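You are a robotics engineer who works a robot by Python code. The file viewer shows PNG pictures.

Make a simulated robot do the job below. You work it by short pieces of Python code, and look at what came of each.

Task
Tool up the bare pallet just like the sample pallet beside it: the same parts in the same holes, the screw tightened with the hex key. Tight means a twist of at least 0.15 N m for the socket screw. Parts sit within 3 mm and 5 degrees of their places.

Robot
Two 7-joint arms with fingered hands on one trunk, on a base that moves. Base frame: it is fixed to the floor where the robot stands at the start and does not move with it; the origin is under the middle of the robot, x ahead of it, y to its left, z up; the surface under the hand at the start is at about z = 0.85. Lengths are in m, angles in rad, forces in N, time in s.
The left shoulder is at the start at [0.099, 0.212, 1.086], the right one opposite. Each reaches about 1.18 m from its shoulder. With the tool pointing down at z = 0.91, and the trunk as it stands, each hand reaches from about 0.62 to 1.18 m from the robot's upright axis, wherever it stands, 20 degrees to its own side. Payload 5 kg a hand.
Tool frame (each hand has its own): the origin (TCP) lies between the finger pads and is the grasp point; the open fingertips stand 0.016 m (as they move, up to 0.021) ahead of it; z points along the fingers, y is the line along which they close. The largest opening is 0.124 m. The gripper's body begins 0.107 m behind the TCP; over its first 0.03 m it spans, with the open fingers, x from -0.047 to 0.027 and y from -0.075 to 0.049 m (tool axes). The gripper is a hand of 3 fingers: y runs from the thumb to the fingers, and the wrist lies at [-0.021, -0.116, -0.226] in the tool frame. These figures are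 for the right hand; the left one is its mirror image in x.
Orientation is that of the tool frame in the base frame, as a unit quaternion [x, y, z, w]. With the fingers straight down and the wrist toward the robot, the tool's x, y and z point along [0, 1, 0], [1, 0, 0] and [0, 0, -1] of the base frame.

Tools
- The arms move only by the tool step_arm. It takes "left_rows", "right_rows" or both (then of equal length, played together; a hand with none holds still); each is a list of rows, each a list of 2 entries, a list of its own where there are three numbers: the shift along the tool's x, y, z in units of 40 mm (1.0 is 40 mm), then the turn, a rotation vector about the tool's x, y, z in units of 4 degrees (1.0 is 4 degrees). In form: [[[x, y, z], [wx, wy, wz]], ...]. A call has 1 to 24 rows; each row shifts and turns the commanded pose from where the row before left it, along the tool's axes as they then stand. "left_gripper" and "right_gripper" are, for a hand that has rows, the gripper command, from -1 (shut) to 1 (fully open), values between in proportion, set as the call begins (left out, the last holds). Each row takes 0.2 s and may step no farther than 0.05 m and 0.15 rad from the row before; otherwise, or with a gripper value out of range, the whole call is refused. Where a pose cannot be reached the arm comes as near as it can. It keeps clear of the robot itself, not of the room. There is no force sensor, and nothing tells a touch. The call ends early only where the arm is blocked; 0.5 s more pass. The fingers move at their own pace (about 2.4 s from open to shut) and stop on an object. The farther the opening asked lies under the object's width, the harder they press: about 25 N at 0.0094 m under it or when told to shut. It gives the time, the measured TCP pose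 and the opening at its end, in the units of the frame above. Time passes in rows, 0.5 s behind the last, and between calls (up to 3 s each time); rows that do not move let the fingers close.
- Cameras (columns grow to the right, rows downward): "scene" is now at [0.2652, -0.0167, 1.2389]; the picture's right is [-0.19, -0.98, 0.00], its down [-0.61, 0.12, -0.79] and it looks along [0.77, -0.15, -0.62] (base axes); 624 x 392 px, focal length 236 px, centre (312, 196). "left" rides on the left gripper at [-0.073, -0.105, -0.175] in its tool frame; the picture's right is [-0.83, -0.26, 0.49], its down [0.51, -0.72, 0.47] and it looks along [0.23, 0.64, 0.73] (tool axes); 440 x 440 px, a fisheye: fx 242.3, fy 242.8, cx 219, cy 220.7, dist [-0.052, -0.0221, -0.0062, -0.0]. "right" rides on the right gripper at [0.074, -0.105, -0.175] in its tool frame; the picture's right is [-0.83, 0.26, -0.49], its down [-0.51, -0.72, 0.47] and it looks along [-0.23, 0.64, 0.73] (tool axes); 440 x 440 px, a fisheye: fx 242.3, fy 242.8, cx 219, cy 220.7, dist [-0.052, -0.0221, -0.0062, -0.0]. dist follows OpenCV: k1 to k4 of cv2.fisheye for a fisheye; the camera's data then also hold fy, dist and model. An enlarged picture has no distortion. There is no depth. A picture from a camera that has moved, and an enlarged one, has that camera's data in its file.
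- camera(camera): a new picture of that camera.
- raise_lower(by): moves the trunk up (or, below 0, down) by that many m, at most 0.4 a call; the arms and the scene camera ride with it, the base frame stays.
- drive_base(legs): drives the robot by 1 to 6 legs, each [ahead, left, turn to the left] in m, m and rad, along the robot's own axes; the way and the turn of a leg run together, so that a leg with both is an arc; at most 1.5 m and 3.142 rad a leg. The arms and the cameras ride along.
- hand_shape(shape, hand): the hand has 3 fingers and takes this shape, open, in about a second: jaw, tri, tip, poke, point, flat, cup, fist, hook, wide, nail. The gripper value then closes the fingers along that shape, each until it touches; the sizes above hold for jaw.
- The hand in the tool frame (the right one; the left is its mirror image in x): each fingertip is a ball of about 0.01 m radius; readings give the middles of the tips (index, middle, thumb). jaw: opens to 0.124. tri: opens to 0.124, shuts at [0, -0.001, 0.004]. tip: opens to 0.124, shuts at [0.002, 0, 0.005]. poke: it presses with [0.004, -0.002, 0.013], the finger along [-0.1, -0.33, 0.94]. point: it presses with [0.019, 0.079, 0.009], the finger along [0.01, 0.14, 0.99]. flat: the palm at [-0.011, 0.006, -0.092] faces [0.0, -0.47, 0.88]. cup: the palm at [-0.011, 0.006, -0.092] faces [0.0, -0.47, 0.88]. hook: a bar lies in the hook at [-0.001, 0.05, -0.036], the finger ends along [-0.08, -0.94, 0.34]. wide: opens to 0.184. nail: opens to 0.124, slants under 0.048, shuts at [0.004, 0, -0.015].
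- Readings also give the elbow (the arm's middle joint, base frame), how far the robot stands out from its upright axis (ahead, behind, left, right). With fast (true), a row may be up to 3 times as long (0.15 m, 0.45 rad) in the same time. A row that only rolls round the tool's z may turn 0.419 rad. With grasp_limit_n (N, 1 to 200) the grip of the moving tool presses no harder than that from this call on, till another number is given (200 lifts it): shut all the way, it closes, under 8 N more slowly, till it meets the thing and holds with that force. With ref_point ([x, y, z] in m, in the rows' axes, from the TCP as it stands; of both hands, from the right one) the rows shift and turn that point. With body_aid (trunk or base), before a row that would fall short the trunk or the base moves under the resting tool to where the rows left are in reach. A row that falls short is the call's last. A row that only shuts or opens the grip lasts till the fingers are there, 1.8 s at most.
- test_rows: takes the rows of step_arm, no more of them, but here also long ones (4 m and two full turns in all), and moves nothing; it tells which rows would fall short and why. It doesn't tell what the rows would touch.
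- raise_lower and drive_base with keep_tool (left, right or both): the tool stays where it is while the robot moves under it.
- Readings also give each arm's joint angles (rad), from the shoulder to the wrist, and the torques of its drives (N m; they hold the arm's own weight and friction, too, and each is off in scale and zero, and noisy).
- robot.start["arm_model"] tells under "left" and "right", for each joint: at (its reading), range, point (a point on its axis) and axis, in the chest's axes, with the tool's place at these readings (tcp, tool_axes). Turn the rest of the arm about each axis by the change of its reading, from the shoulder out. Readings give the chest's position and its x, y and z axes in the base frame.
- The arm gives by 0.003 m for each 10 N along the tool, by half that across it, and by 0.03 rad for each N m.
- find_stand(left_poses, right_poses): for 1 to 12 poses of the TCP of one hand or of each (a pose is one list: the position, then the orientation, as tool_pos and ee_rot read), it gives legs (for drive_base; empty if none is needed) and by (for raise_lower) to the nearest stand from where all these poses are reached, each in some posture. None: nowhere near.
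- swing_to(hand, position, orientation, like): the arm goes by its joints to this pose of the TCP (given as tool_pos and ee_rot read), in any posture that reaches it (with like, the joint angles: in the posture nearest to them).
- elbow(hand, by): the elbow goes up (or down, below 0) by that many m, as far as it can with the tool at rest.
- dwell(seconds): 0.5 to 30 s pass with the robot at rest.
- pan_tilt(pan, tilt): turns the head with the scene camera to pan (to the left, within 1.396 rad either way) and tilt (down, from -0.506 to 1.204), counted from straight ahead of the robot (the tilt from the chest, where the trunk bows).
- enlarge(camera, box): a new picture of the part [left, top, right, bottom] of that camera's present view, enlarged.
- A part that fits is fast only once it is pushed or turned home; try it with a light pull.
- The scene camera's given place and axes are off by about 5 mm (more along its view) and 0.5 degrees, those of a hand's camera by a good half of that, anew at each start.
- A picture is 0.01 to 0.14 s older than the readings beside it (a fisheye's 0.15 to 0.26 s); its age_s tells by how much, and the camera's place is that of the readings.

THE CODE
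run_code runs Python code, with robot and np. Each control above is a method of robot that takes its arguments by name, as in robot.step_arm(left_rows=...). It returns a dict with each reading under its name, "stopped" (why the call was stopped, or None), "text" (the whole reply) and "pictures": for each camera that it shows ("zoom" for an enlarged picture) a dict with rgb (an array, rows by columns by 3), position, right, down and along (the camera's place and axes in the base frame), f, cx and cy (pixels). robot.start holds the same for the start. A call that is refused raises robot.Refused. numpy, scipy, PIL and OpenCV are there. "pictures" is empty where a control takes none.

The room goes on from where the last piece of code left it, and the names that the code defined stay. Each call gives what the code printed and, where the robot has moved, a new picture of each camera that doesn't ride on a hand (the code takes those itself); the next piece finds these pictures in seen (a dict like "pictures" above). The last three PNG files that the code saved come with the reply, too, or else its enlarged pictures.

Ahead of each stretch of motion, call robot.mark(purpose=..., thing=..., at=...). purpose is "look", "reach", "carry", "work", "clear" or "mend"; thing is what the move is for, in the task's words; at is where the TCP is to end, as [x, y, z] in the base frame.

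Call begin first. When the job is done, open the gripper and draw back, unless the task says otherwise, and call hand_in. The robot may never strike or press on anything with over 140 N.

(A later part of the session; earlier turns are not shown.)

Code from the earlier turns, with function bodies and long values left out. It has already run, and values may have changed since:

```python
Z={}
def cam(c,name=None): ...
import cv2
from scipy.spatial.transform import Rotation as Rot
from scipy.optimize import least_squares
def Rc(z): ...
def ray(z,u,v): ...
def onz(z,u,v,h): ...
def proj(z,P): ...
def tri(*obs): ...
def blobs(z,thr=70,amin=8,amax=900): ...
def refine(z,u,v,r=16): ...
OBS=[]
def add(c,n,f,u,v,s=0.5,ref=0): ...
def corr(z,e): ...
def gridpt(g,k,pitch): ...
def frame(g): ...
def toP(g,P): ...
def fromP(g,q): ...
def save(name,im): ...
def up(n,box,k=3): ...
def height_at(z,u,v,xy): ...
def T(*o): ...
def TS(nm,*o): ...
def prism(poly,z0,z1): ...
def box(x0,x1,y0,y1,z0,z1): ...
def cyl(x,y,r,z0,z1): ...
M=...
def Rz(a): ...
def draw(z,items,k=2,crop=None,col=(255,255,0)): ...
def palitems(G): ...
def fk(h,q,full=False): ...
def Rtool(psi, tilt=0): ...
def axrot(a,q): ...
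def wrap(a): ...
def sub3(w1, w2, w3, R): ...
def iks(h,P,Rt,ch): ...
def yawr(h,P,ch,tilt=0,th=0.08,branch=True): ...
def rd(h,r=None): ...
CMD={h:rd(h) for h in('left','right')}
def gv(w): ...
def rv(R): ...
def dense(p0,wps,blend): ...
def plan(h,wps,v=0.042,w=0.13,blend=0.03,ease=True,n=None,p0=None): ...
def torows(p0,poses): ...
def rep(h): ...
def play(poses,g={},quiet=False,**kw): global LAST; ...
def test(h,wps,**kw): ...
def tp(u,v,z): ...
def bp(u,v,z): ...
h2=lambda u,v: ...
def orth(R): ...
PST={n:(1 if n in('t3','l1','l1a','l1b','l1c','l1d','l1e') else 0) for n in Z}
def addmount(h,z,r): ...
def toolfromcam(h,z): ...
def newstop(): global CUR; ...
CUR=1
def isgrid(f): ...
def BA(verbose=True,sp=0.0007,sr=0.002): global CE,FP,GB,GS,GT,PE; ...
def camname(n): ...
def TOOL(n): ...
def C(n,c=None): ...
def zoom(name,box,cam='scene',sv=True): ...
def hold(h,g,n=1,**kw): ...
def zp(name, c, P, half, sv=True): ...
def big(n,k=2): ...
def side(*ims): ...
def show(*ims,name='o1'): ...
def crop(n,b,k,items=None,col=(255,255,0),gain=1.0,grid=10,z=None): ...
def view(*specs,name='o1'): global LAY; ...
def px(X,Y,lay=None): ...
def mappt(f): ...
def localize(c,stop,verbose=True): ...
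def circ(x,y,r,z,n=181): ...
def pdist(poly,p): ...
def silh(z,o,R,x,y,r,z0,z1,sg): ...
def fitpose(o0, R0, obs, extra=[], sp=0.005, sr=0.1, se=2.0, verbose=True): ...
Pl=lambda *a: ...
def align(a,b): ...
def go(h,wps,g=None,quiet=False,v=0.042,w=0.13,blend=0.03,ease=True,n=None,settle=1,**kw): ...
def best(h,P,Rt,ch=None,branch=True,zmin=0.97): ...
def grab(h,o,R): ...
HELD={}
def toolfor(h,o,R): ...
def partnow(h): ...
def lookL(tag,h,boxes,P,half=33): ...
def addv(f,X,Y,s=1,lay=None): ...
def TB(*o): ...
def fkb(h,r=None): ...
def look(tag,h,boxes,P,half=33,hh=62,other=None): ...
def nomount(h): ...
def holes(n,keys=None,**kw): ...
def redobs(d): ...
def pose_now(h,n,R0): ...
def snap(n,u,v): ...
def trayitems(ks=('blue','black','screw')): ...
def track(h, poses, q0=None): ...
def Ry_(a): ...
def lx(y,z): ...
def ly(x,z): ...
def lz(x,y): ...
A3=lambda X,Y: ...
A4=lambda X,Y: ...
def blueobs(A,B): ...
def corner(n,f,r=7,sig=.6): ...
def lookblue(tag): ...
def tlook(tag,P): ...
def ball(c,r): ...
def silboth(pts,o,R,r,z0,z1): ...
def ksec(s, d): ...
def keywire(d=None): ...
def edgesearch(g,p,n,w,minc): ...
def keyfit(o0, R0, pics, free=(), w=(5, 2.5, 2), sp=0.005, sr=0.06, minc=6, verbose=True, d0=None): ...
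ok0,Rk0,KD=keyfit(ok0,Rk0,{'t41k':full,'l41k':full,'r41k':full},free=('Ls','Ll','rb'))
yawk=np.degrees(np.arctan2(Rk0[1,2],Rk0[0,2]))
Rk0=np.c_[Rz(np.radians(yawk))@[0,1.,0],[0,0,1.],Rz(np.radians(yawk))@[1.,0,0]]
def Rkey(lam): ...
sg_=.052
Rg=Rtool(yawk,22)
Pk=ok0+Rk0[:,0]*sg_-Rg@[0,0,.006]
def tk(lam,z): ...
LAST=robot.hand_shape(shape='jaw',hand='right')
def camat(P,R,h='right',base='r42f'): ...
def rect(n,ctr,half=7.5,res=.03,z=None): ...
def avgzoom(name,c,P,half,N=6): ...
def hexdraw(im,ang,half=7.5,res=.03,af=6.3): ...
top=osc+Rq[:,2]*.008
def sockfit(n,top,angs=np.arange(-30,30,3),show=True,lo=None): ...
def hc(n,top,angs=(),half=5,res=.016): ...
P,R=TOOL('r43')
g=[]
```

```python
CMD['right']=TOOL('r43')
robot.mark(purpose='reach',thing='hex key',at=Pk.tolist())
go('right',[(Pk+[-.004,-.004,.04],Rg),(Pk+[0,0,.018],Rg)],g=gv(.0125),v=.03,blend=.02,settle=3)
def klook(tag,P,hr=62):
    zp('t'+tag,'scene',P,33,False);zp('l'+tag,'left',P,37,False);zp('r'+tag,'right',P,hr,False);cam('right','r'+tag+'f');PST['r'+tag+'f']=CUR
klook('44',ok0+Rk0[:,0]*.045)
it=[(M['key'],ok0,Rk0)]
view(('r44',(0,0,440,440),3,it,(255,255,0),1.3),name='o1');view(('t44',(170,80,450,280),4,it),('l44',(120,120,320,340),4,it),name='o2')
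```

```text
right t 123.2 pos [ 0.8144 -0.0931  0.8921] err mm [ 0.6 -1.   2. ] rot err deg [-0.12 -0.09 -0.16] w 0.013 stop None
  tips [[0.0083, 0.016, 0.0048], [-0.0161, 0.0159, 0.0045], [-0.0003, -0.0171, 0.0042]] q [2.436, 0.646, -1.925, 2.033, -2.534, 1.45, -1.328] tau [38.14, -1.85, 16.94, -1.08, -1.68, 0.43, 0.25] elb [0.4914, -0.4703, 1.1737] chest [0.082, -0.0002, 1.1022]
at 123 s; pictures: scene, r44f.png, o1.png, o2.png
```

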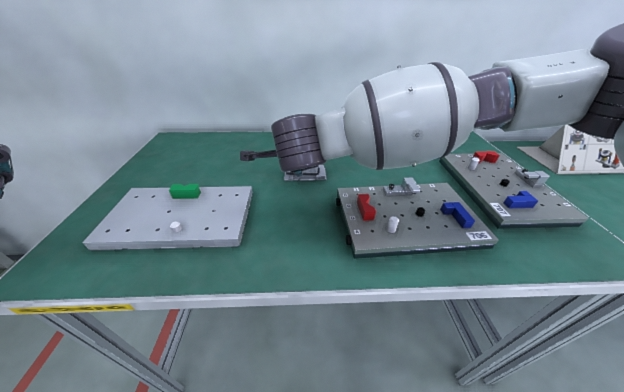

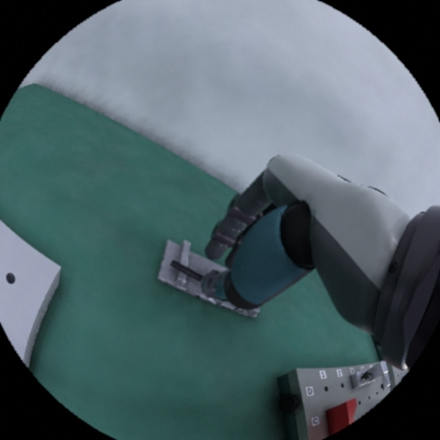

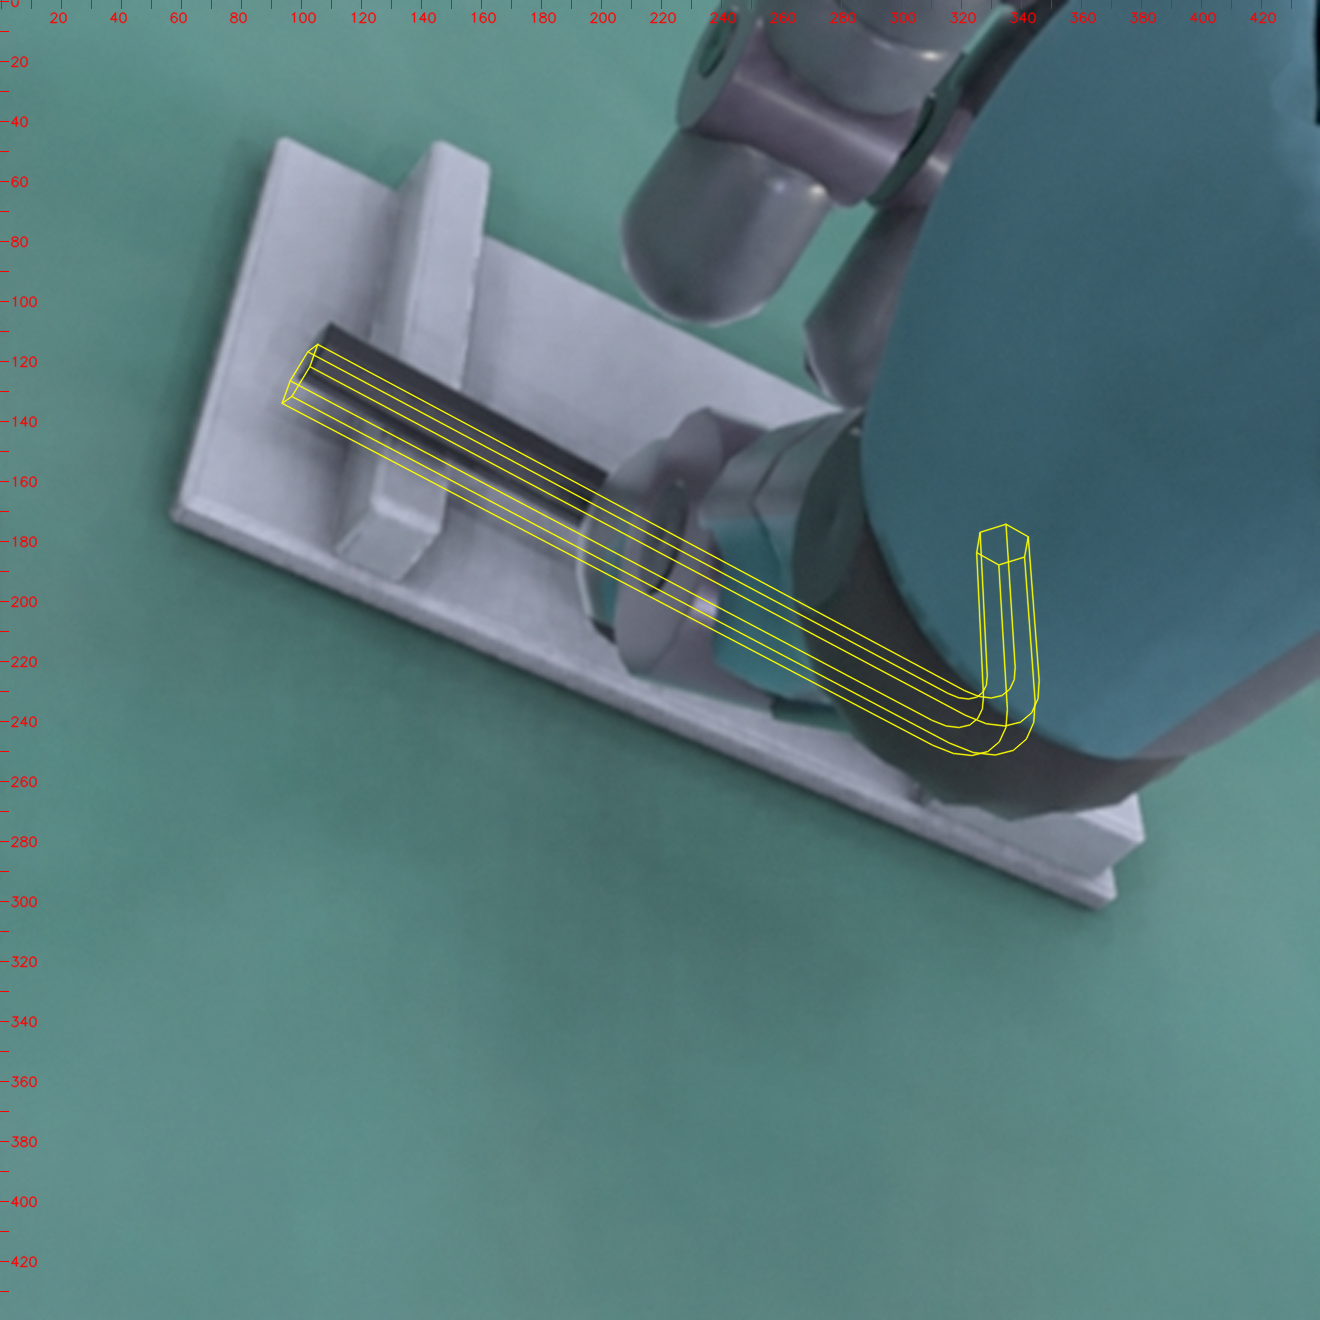

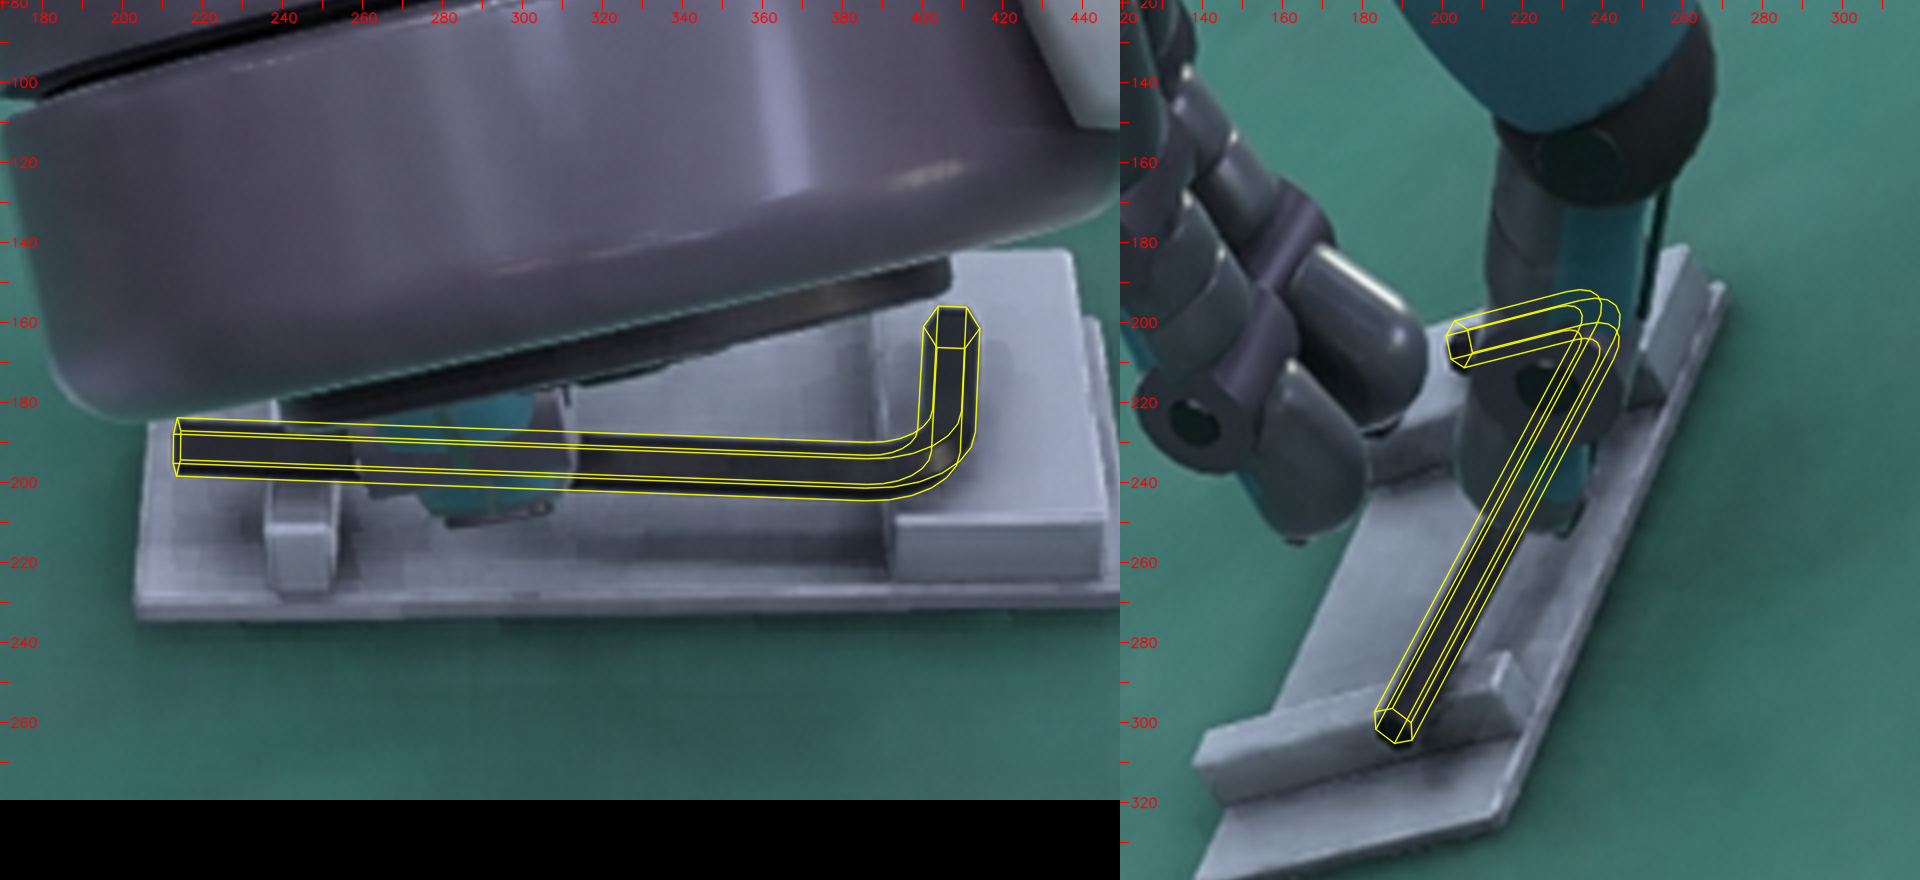

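```python
RC={'q1':[('t41k',232.5,157.3),('l41k',148,309.5),('r41k',253.5,202.5)],'q2':[('t41k',248,157.3),('l41k',151.5,301.5),('r41k',270.5,205.5)],
'q3':[('t41k',202,174.5),('l41k',148,340),('r41k',228.5,209)],'q4':[('t41k',196.5,242.5),('l41k',225.5,323),('r41k',178.3,285.7)],
'q5':[('t41k',439,221.5),('l41k',271.5,179.5),('r41k',427,311)],'q6':[('t41k',447,240),('l41k',281,189)]}
for k,ob in RC.items(): FP[k],e=T(*ob);print(k,FP[k],e)
for k,(u,v) in dict(q1=(146.3,46.7),q2=(162.7,54.7),q3=(94,45.3),q4=(57,169),q5=(380.7,278.3),q6=(371,295.7)).items(): add('right','r44',k,u,v,1.2)
zoom('r44a',(270,330,380,440),'right',False);holes('r44a');zoom('r44b',(0,230,100,330),'right',False);holes('r44b',keys=['th1','th2','th7','th8'])
localize('right',CUR)
P,R=TOOL('r44');print('tool vs cmd',((P-CMD['right'][0])*1000).round(1),np.degrees(rv(R@CMD['right'][1].T)).round(2))
tb=[(ball(np.array(t)*1000,r),P,R) for t,r in zip(LAST['right_fingertips'],(10,10,11))]
view(('r44',(40,20,400,320),3,it,(255,255,0),1.3),('l44',(120,160,280,320),5,tb,(255,255,0),1.5),name='o1')
```

```text
q1 [ 0.8693 -0.0721  0.8639] [0.0, 0.0002, 0.0002]
q2 [ 0.8686 -0.0797  0.8637] [0.0003, 0.0001, 0.0004]
q3 [ 0.872  -0.0564  0.8539] [0.0, 0.0002, 0.0002]
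q4 [ 0.8135 -0.0472  0.8532] [0.0004, 0.001, 0.0006]
q5 [ 0.7965 -0.1613  0.8633] [0.0004, 0.0005, 0.0008]
q6 [ 0.7949 -0.1653  0.8529] [0.0002, 0.0002]
r44a ['bB3', 'bC3', 'bC4', 'bC5', 'bD1', 'bD2']
r44b ['th7']
loc right 49 13 [-1.6  0.2 -1.7 -0.3  3.7 -0.5] rms 0.96 max 3.5
tool vs cmd [0.3 0.2 1.7] [-0.04  0.18 -0.22]
at 123 s; pictures: o1.png
```

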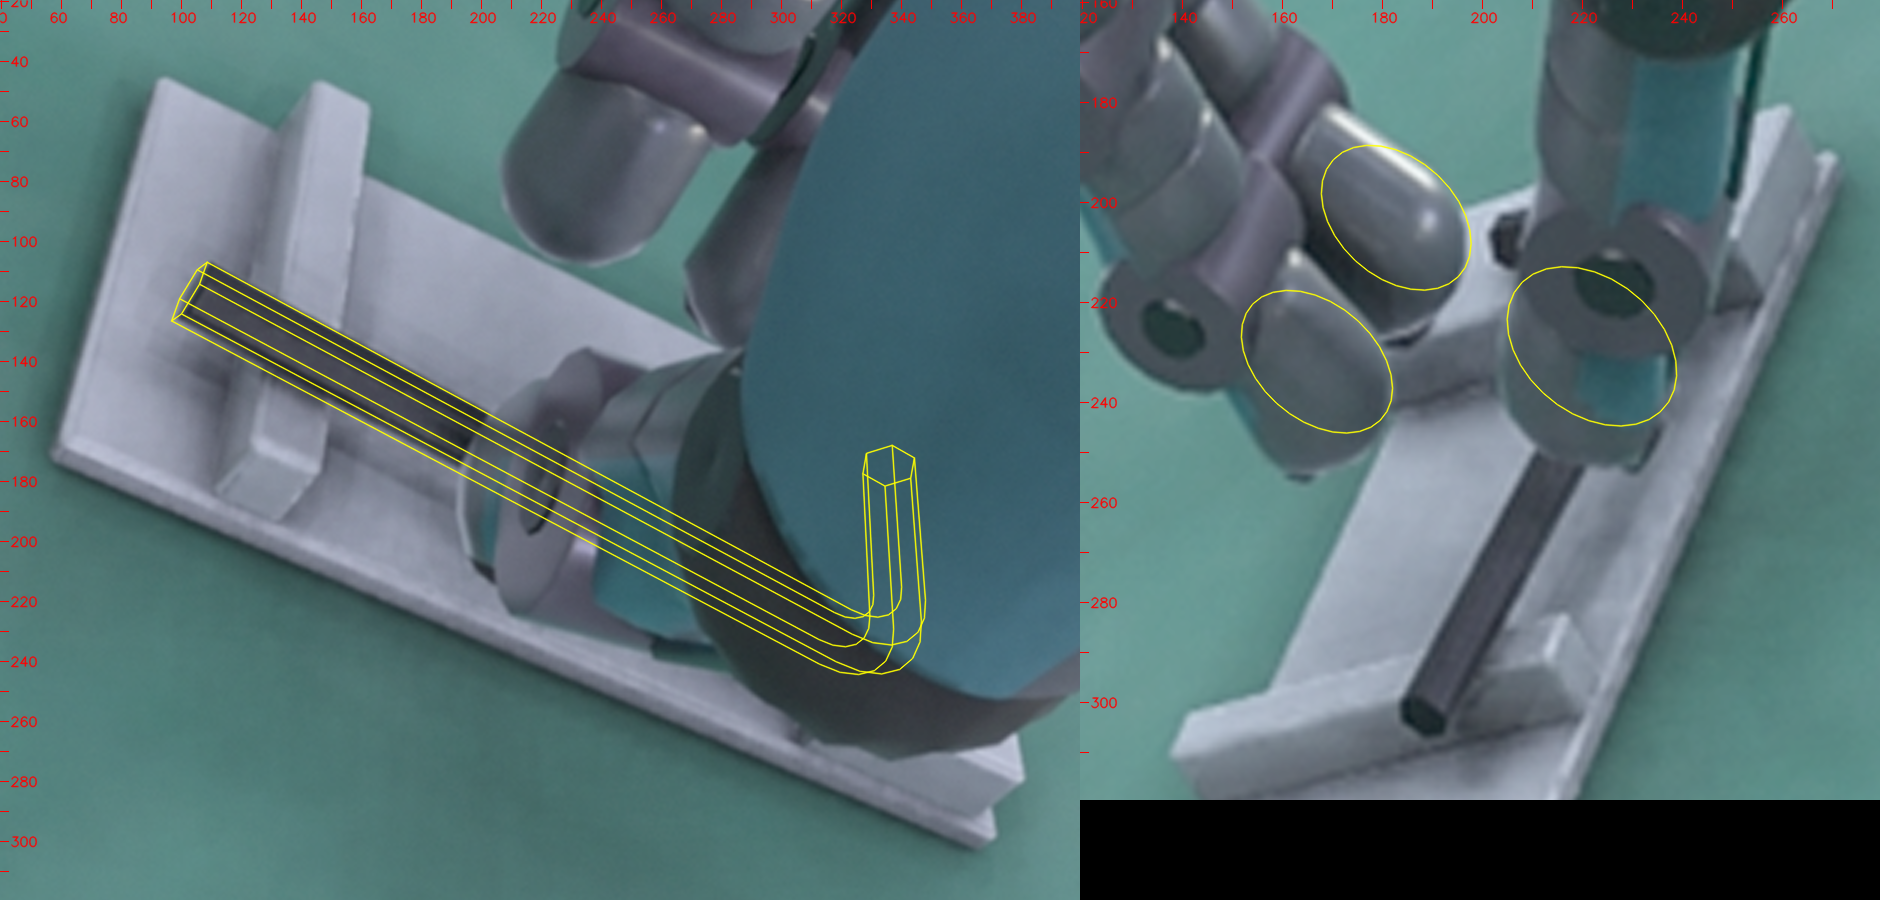

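```python
CMD['right']=TOOL('r44')
Rg=Rtool(yawk,20.5);Pk=ok0+Rk0[:,0]*sg_-Rg@[0,0,.0064]
robot.mark(purpose='reach',thing='hex key',at=Pk.tolist())
go('right',[(Pk+[0,0,.008],Rg),(Pk,Rg)],v=.008,blend=.003,settle=2)
def rloc(tag):
    n='r'+tag
    for k in('q1','q2','q3','q4'):
        p0=proj(C('r44'),FP[k]);o_=[o for o in OBS if o[1]=='r44' and o[2]==k][0]
        g0=cv2.cvtColor(Z['r44']['rgb'],cv2.COLOR_RGB2GRAY).astype(np.float32);g1=cv2.cvtColor(Z[n]['rgb'],cv2.COLOR_RGB2GRAY).astype(np.float32)
        p=proj(C(n),FP[k]);t=cv2.getRectSubPix(g0,(21,21),(float(o_[3]),float(o_[4])));s=cv2.getRectSubPix(g1,(51,51),(float(p[0]),float(p[1])))
        m=cv2.matchTemplate(cv2.resize(s,None,fx=4,fy=4),cv2.resize(t,None,fx=4,fy=4),cv2.TM_CCOEFF_NORMED);_,mx,_,l=cv2.minMaxLoc(m)
        if mx>.85: add('right',n,k,p[0]+l[0]/4-15,p[1]+l[1]/4-15,1.2)
    zoom(n+'a',(270,330,380,440),'right',False);holes(n+'a');localize('right',CUR)
    P,R=TOOL(n);print('tool vs cmd',((P-CMD['right'][0])*1000).round(1),np.degrees(rv(R@CMD['right'][1].T)).round(2));return P,R
klook('45',ok0+Rk0[:,0]*.045);P,R=rloc('45')
print('key at grip in tool',((ok0+Rk0[:,0]*sg_-P)@R*1000).round(1))
view(('r45',(40,20,400,320),3,it,(255,255,0),1.3),('l45',(120,160,280,320),5,None,(255,255,0),1.5),name='o1')
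```

```text
right t 124.5 pos [ 0.8136 -0.0915  0.8724] err mm [-0.3  0.6 -0.1] rot err deg [-0.1  -0.25  0.38] w 0.013 stop None
  tips [[0.0083, 0.016, 0.0048], [-0.0161, 0.0159, 0.0045], [-0.0002, -0.0167, 0.0033]] q [2.417, 0.642, -1.941, 2.025, -2.539, 1.428, -1.321] tau [35.87, -2.51, 15.64, -0.89, -1.37, 0.09, 0.19] elb [0.4928, -0.4724, 1.163] chest [0.0812, -0.0005, 1.1044]
r45a ['bB3', 'bC4', 'bC5', 'bD1', 'bD2']
loc right 50 9 [-0.5  1.7 -1.3  1.2 -1.2 -0.2] rms 0.69 max 1.8
tool vs cmd [-0.9  0.9  0.6] [-0.11 -0.33  0.3 ]
key at grip in tool [-0.6  0.8  7.3]
at 125 s; pictures: scene, r45f.png, o1.png
```

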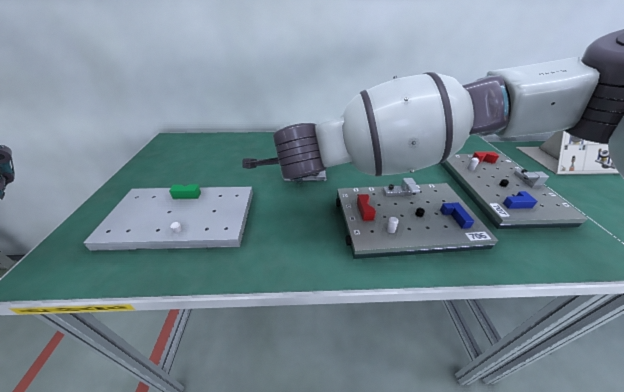

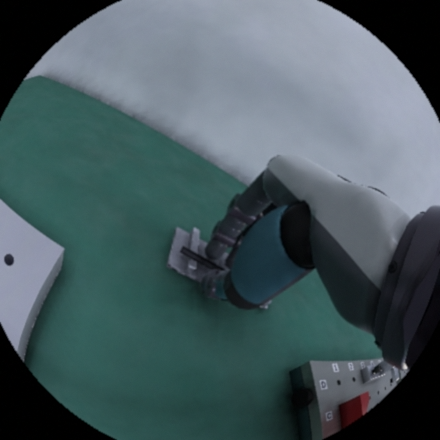

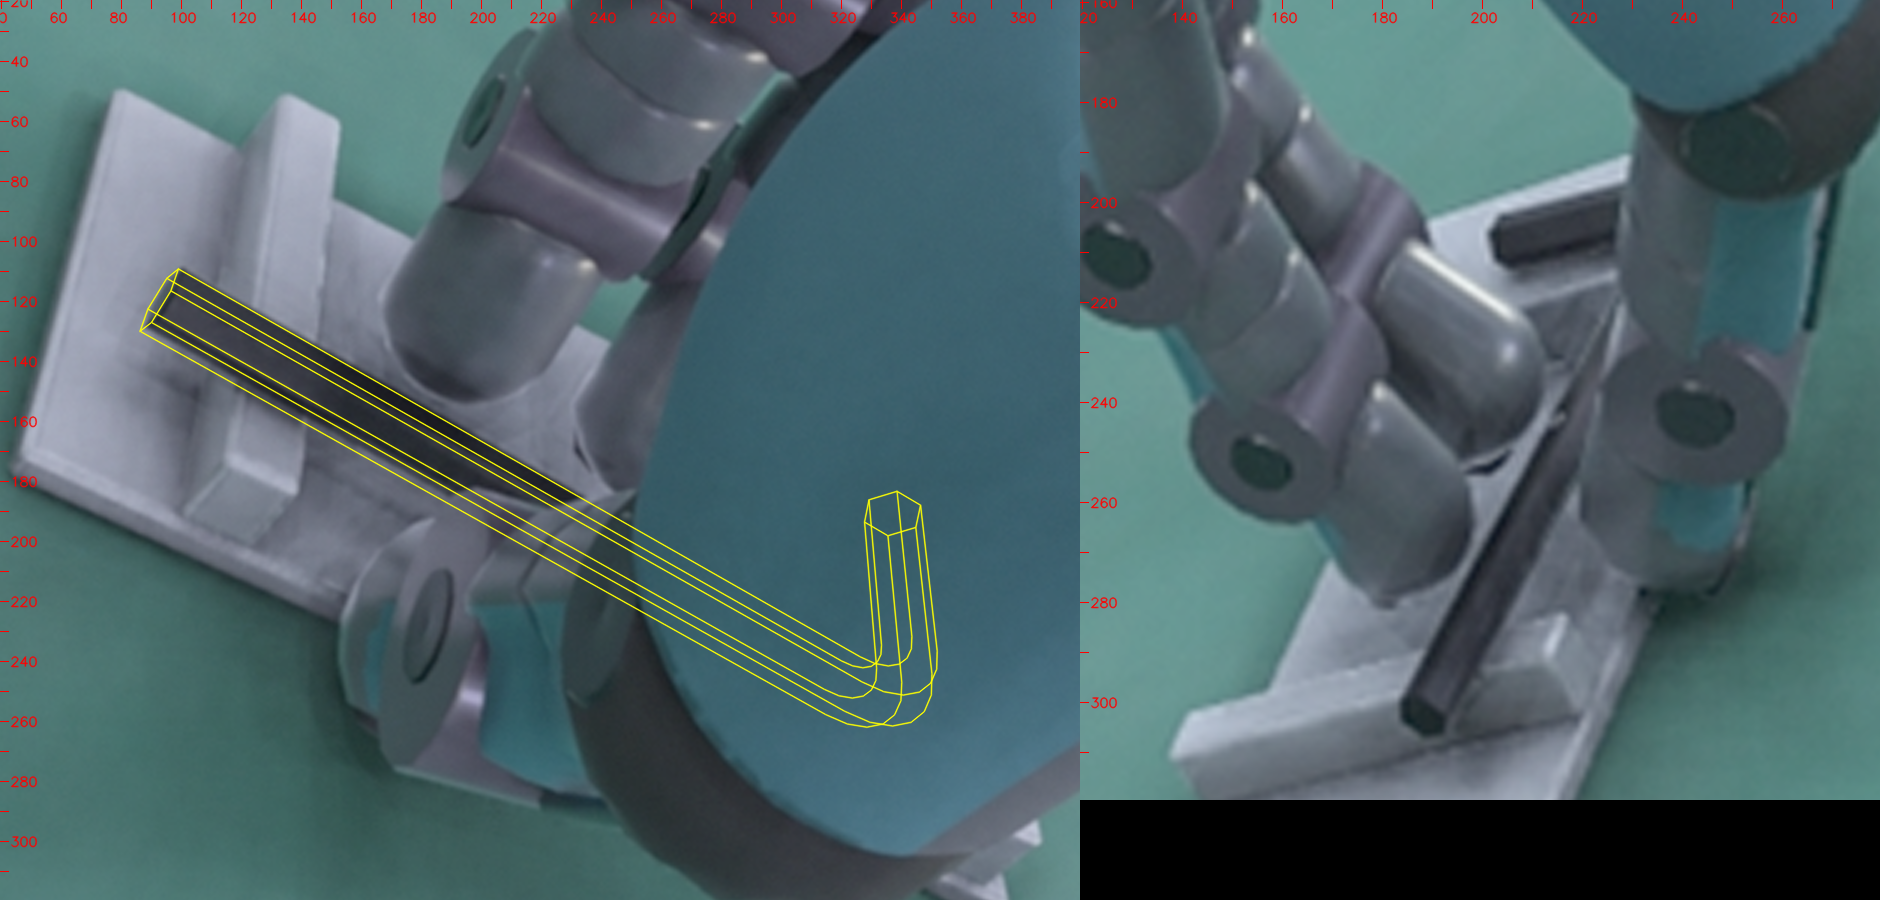

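```python
CMD['right']=TOOL('r45');P0,R0=CMD['right'];P1=P0+[.0006,0,-.001]
play({'right':[(P1,R0)]*4},{'right':-1},grasp_limit_n=20);newstop()
klook('46',ok0+Rk0[:,0]*.045);P,R=rloc('46')
print('key at grip in tool',((ok0+Rk0[:,0]*sg_-P)@R*1000).round(1))
view(('r46',(40,20,400,320),3,it,(255,255,0),1.3),('l46',(120,160,280,320),5,it,(255,255,0),1.5),name='o1')
```

```text
right t 125.8 pos [ 0.8135 -0.0916  0.8711] err mm [-0.1 -0.3 -1. ] rot err deg [0.02 0.08 0.08] w 0.0042 stop None
  tips [[0.01, 0.0096, 0.0051], [-0.0149, 0.0104, 0.0037], [0.0006, -0.01, 0.0028]] q [2.414, 0.642, -1.943, 2.023, -2.541, 1.428, -1.319] tau [37.77, -1.67, 16.51, -1.06, -1.51, 0.35, 0.19] elb [0.4935, -0.4719, 1.1658] chest [0.081, -0.0005, 1.1044]
r46a ['bB3', 'bC4', 'bC5', 'bD1', 'bD2']
loc right 51 9 [-0.1  0.6 -0.3 -0.2 -0.5  0. ] rms 0.78 max 2.0
tool vs cmd [-0.4  0.1 -0.6] [0.07 0.07 0.02]
key at grip in tool [-0.8  1.2  5.8]
at 126 s; pictures: scene, r46f.png, o1.png
```

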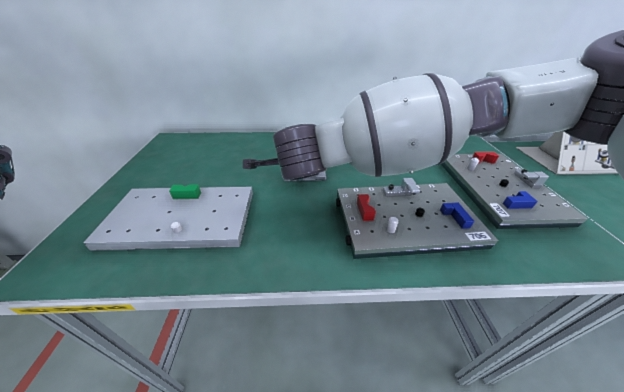

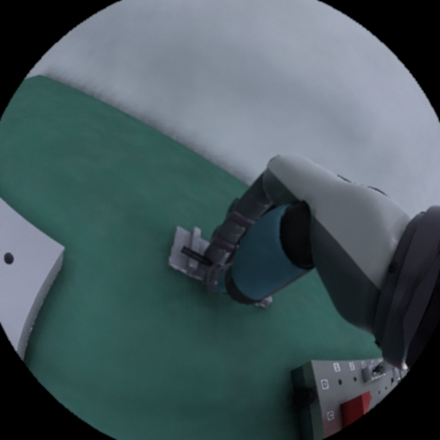

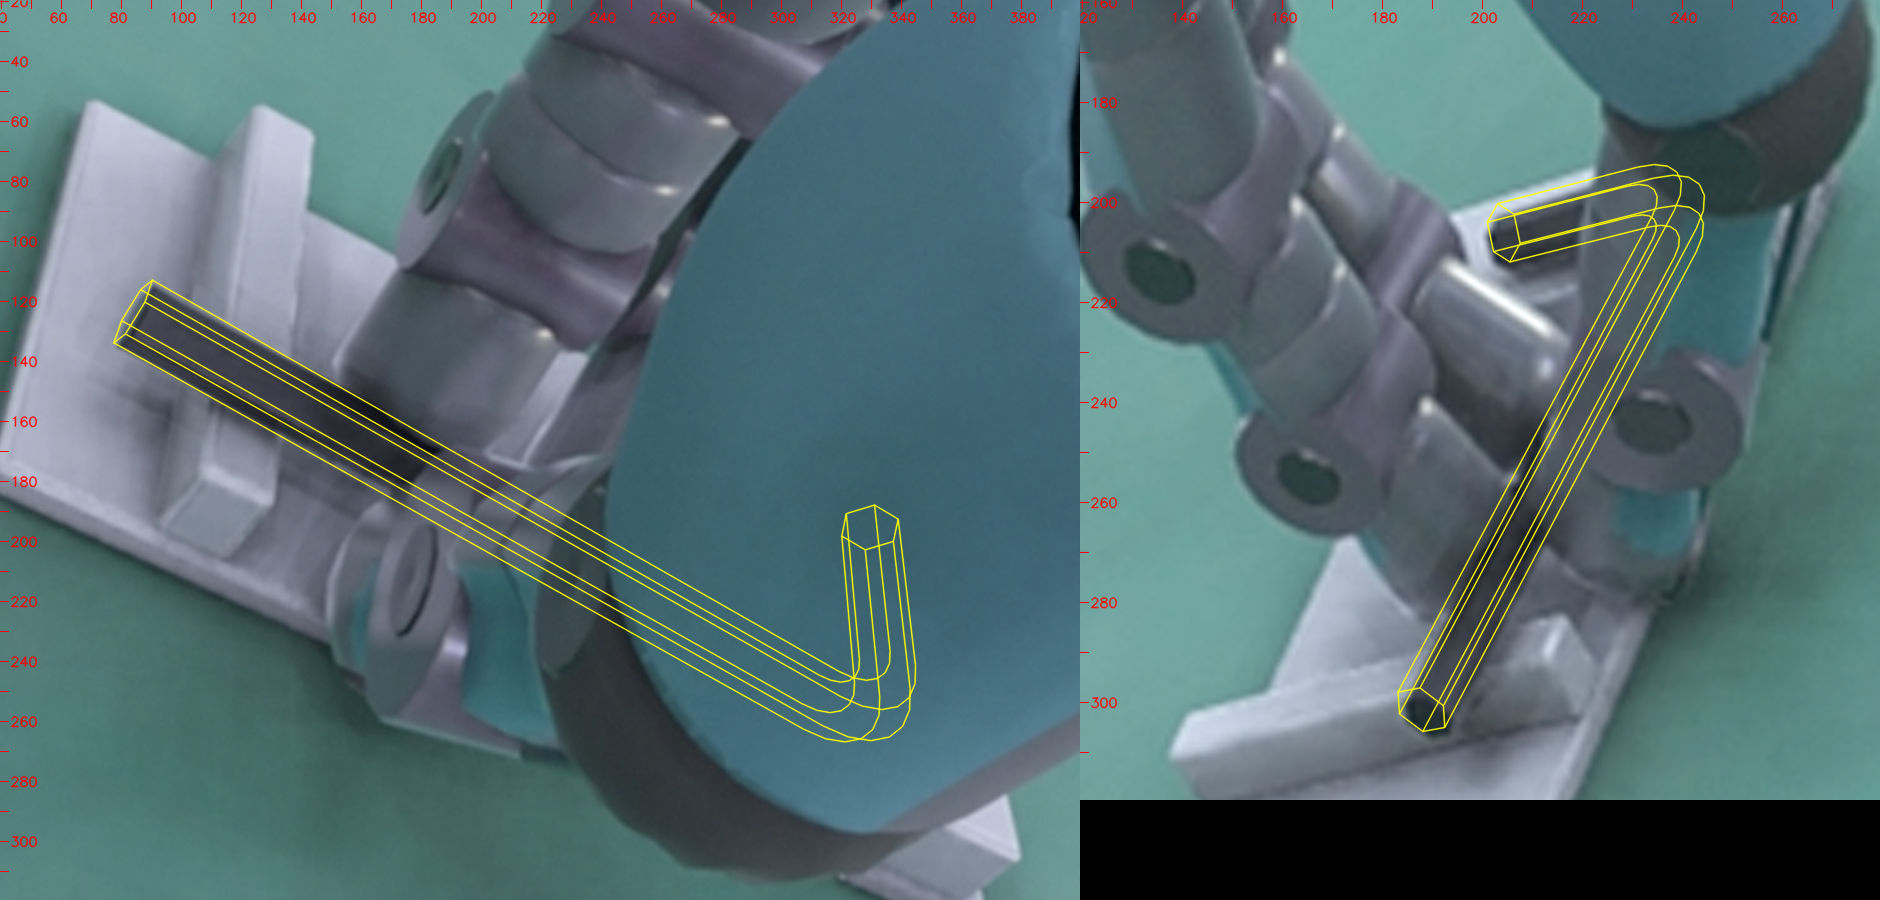

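```python
CMD['right']=TOOL('r46');grab('right',ok0,Rk0);GRASPK=CMD['right'];P0,R0=CMD['right']
robot.mark(purpose='carry',thing='hex key',at=(P0+[0,0,.03]).tolist())
play({'right':[(P0+[0,0,d],R0) for d in(.004,.012,.022,.03,.03,.03)]});newstop()
o,Rk=partnow('right')
klook('47',o+Rk[:,0]*.045)
zoom('r47a',(270,330,380,440),'right',False);holes('r47a');localize('right',CUR)
P,R=TOOL('r47');o,Rk=P+R@HELD['right'][0],R@HELD['right'][1];it=[(M['key'],o,Rk)]
view(('r47',(40,20,400,320),3,it,(255,255,0),1.3),('l47',(120,160,280,320),5,it,(255,255,0),1.5),name='o1')
view(('t47',(170,80,450,280),4,it),name='o2')
```

```text
right t 127.1 pos [ 0.8149 -0.0915  0.9008] err mm [ 1.8 -0.3 -0.7] rot err deg [-0.17 -0.05  0.2 ] w 0.0038 stop None
  tips [[0.01, 0.0096, 0.0051], [-0.0141, 0.012, 0.0037], [0.0006, -0.01, 0.0028]] q [2.449, 0.651, -1.915, 2.026, -2.494, 1.435, -1.356] tau [37.37, -2.05, 16.56, -1.71, -1.83, 0.35, 0.21] elb [0.4889, -0.4745, 1.1813] chest [0.0813, -0.0005, 1.1044]
r47a ['bB3', 'bC3', 'bC4', 'bC5', 'bD1', 'bD2']
loc right 52 6 [-1.3  0.2 -0.7  0.7 -0.9 -1.3] rms 0.21 max 0.4
at 127 s; pictures: scene, r47f.png, o1.png, o2.png
```

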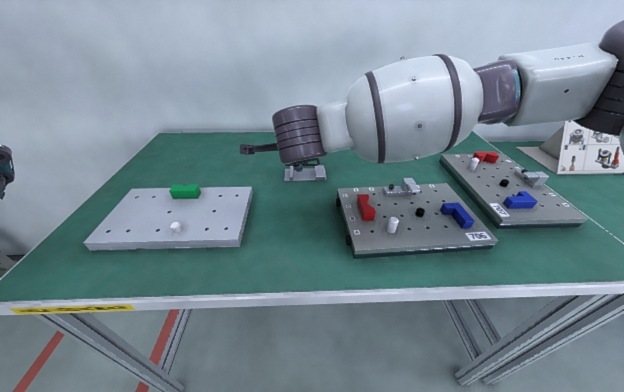

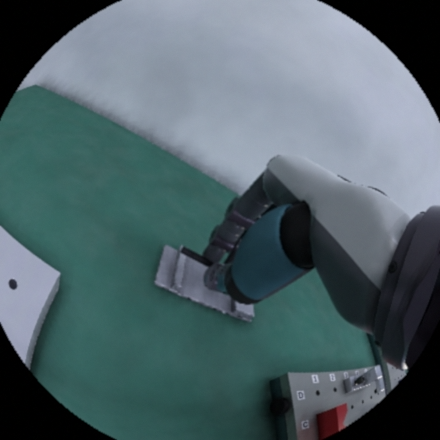

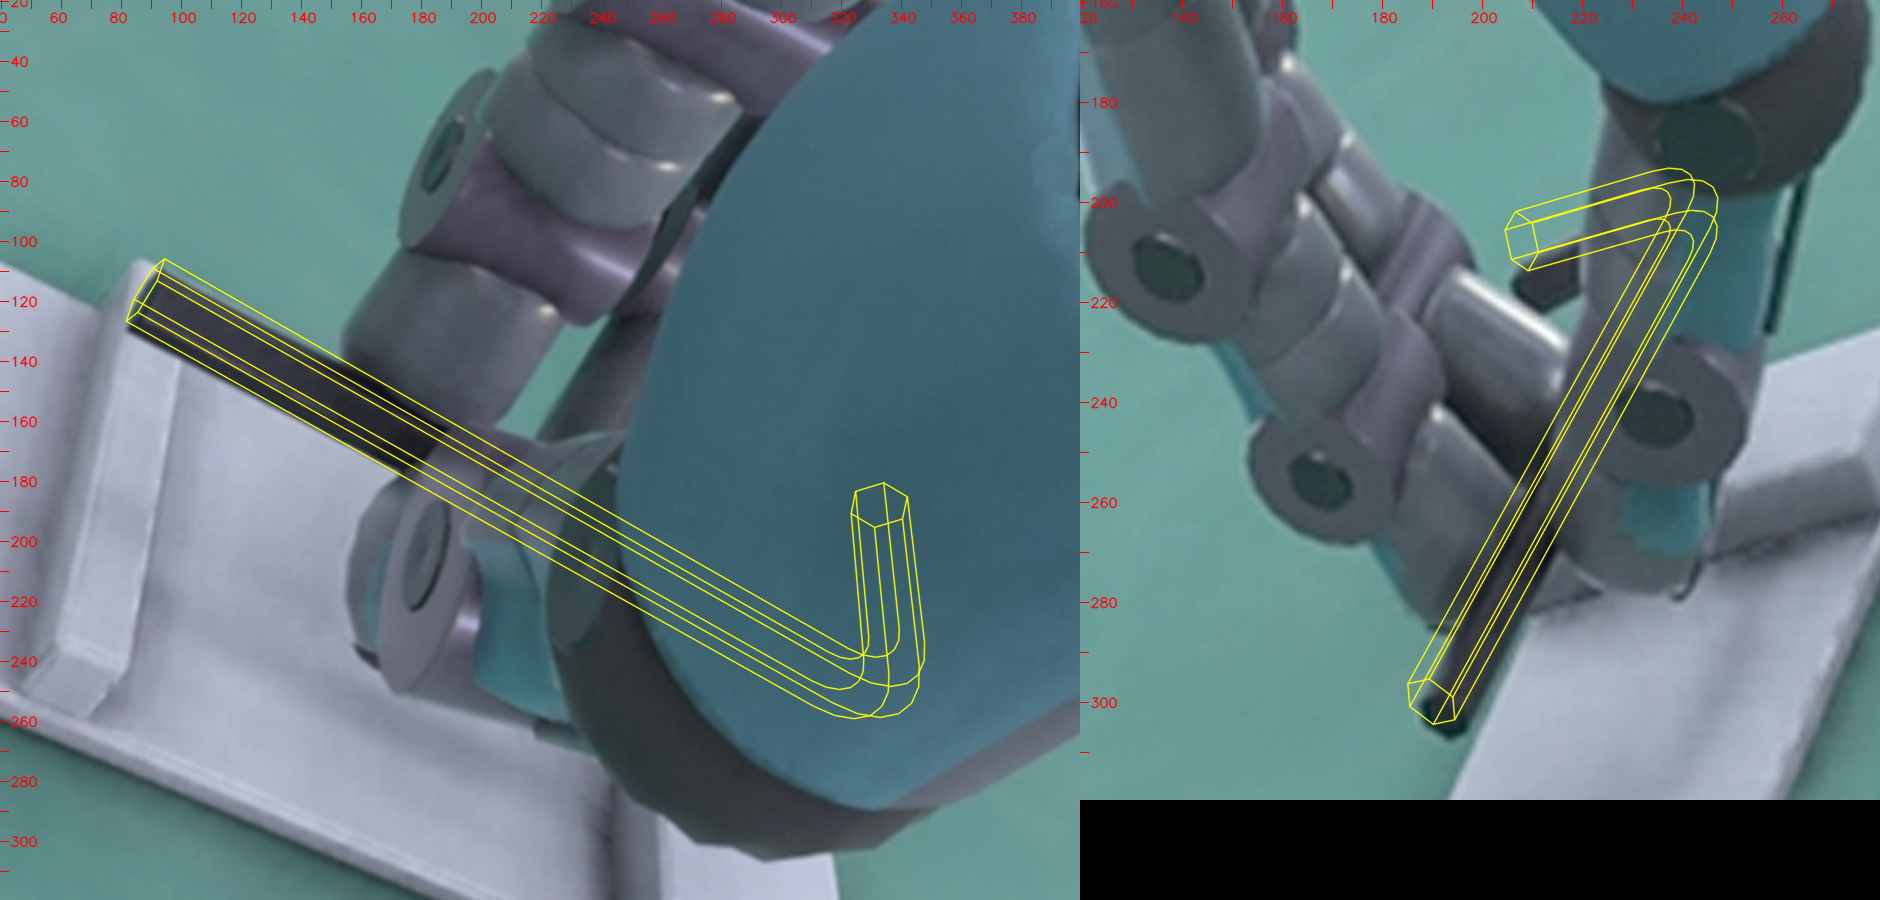

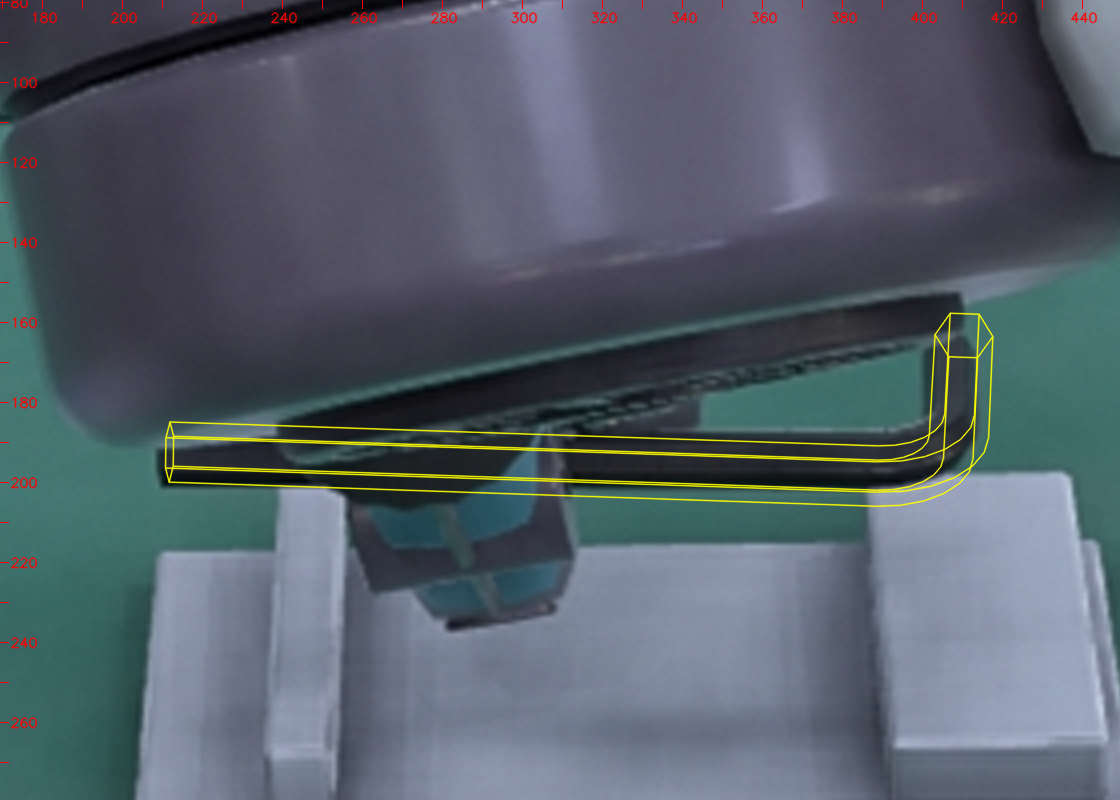

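```python
def sloc(tag):
    zp('t'+tag+'p','scene',bp(80,80,0),45,False);holes('t'+tag+'p');zp('l'+tag+'p','left',bp(60,60,0),45,False);holes('l'+tag+'p')
    for c in('scene','left'):
        if any(o[0]==c and PST[o[1]]==CUR for o in OBS): localize(c,CUR)
sloc('47')
Ri=Rk@Rot.from_euler('x',-13,degrees=True).as_matrix();print(Ri[:,2])
if Ri[2,2]>0: Ri=Rk@Rot.from_euler('x',13,degrees=True).as_matrix()
Ri=Rz(np.radians(1.5))@Ri;oi=o+Rk[:,0]*.052-Ri[:,0]*.052+[0,.001,0]
o1,R1,_=keyfit(oi,Ri,{'t47':[(-22,38),(80,90),'end'],'l47':[(-31,-23),'tip',(68,90),'end'],'r47':[(66,90),'end']},w=(5,3,2),minc=4)
it=[(M['key'],o1,R1)]
view(('r47',(60,90,220,200),4,it,(255,255,0),1.3),('l47',(170,190,260,320),5,it,(255,255,0),1.5),name='o1');view(('t47',(190,140,430,220),7,it,(255,255,0),1.5),name='o2')
print('in tool',((o1-P)@R*1000).round(1),(R.T@R1).round(3))
```

```text
t47p ['bA1', 'bA3', 'bA4', 'bA5', 'bB2', 'bB3', 'bB5', 'bC2', 'bC3', 'bC4', 'bC5', 'bC6', 'bD2', 'bD6']
l47p ['bA1', 'bD1', 'bD2']
loc scene 52 14 [-0.1 -0.  -0.  -0.   0.  -0. ] rms 0.08 max 0.2
loc left 52 3 [-0.1 -0.1  0.1 -1.7  0.  -1. ] rms 0.06 max 0.1
[ 0.9444 -0.2386  0.2261]
key o [ 0.8059 -0.1437  0.8976] d mm [ 0.5 -0.3  1.3] rot deg [-1.5 -2.4  0.4] {'Ls': 32.15, 'Ll': 91.4, 'rb': 9.25, 'af': 6.0} sd [0.32 0.16 0.21] [0.13 0.38 0.18] bias px [-0.5  -0.51 -0.61]
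   t47 56 med 0.07
   l47 31 med 1.02
   r47 20 med 0.13
in tool [-52.    3.    5.1] [[ 0.999  0.022  0.024]
 [-0.032  0.516  0.856]
 [ 0.006 -0.856  0.516]]
at 127 s; pictures: o1.png, o2.png
```

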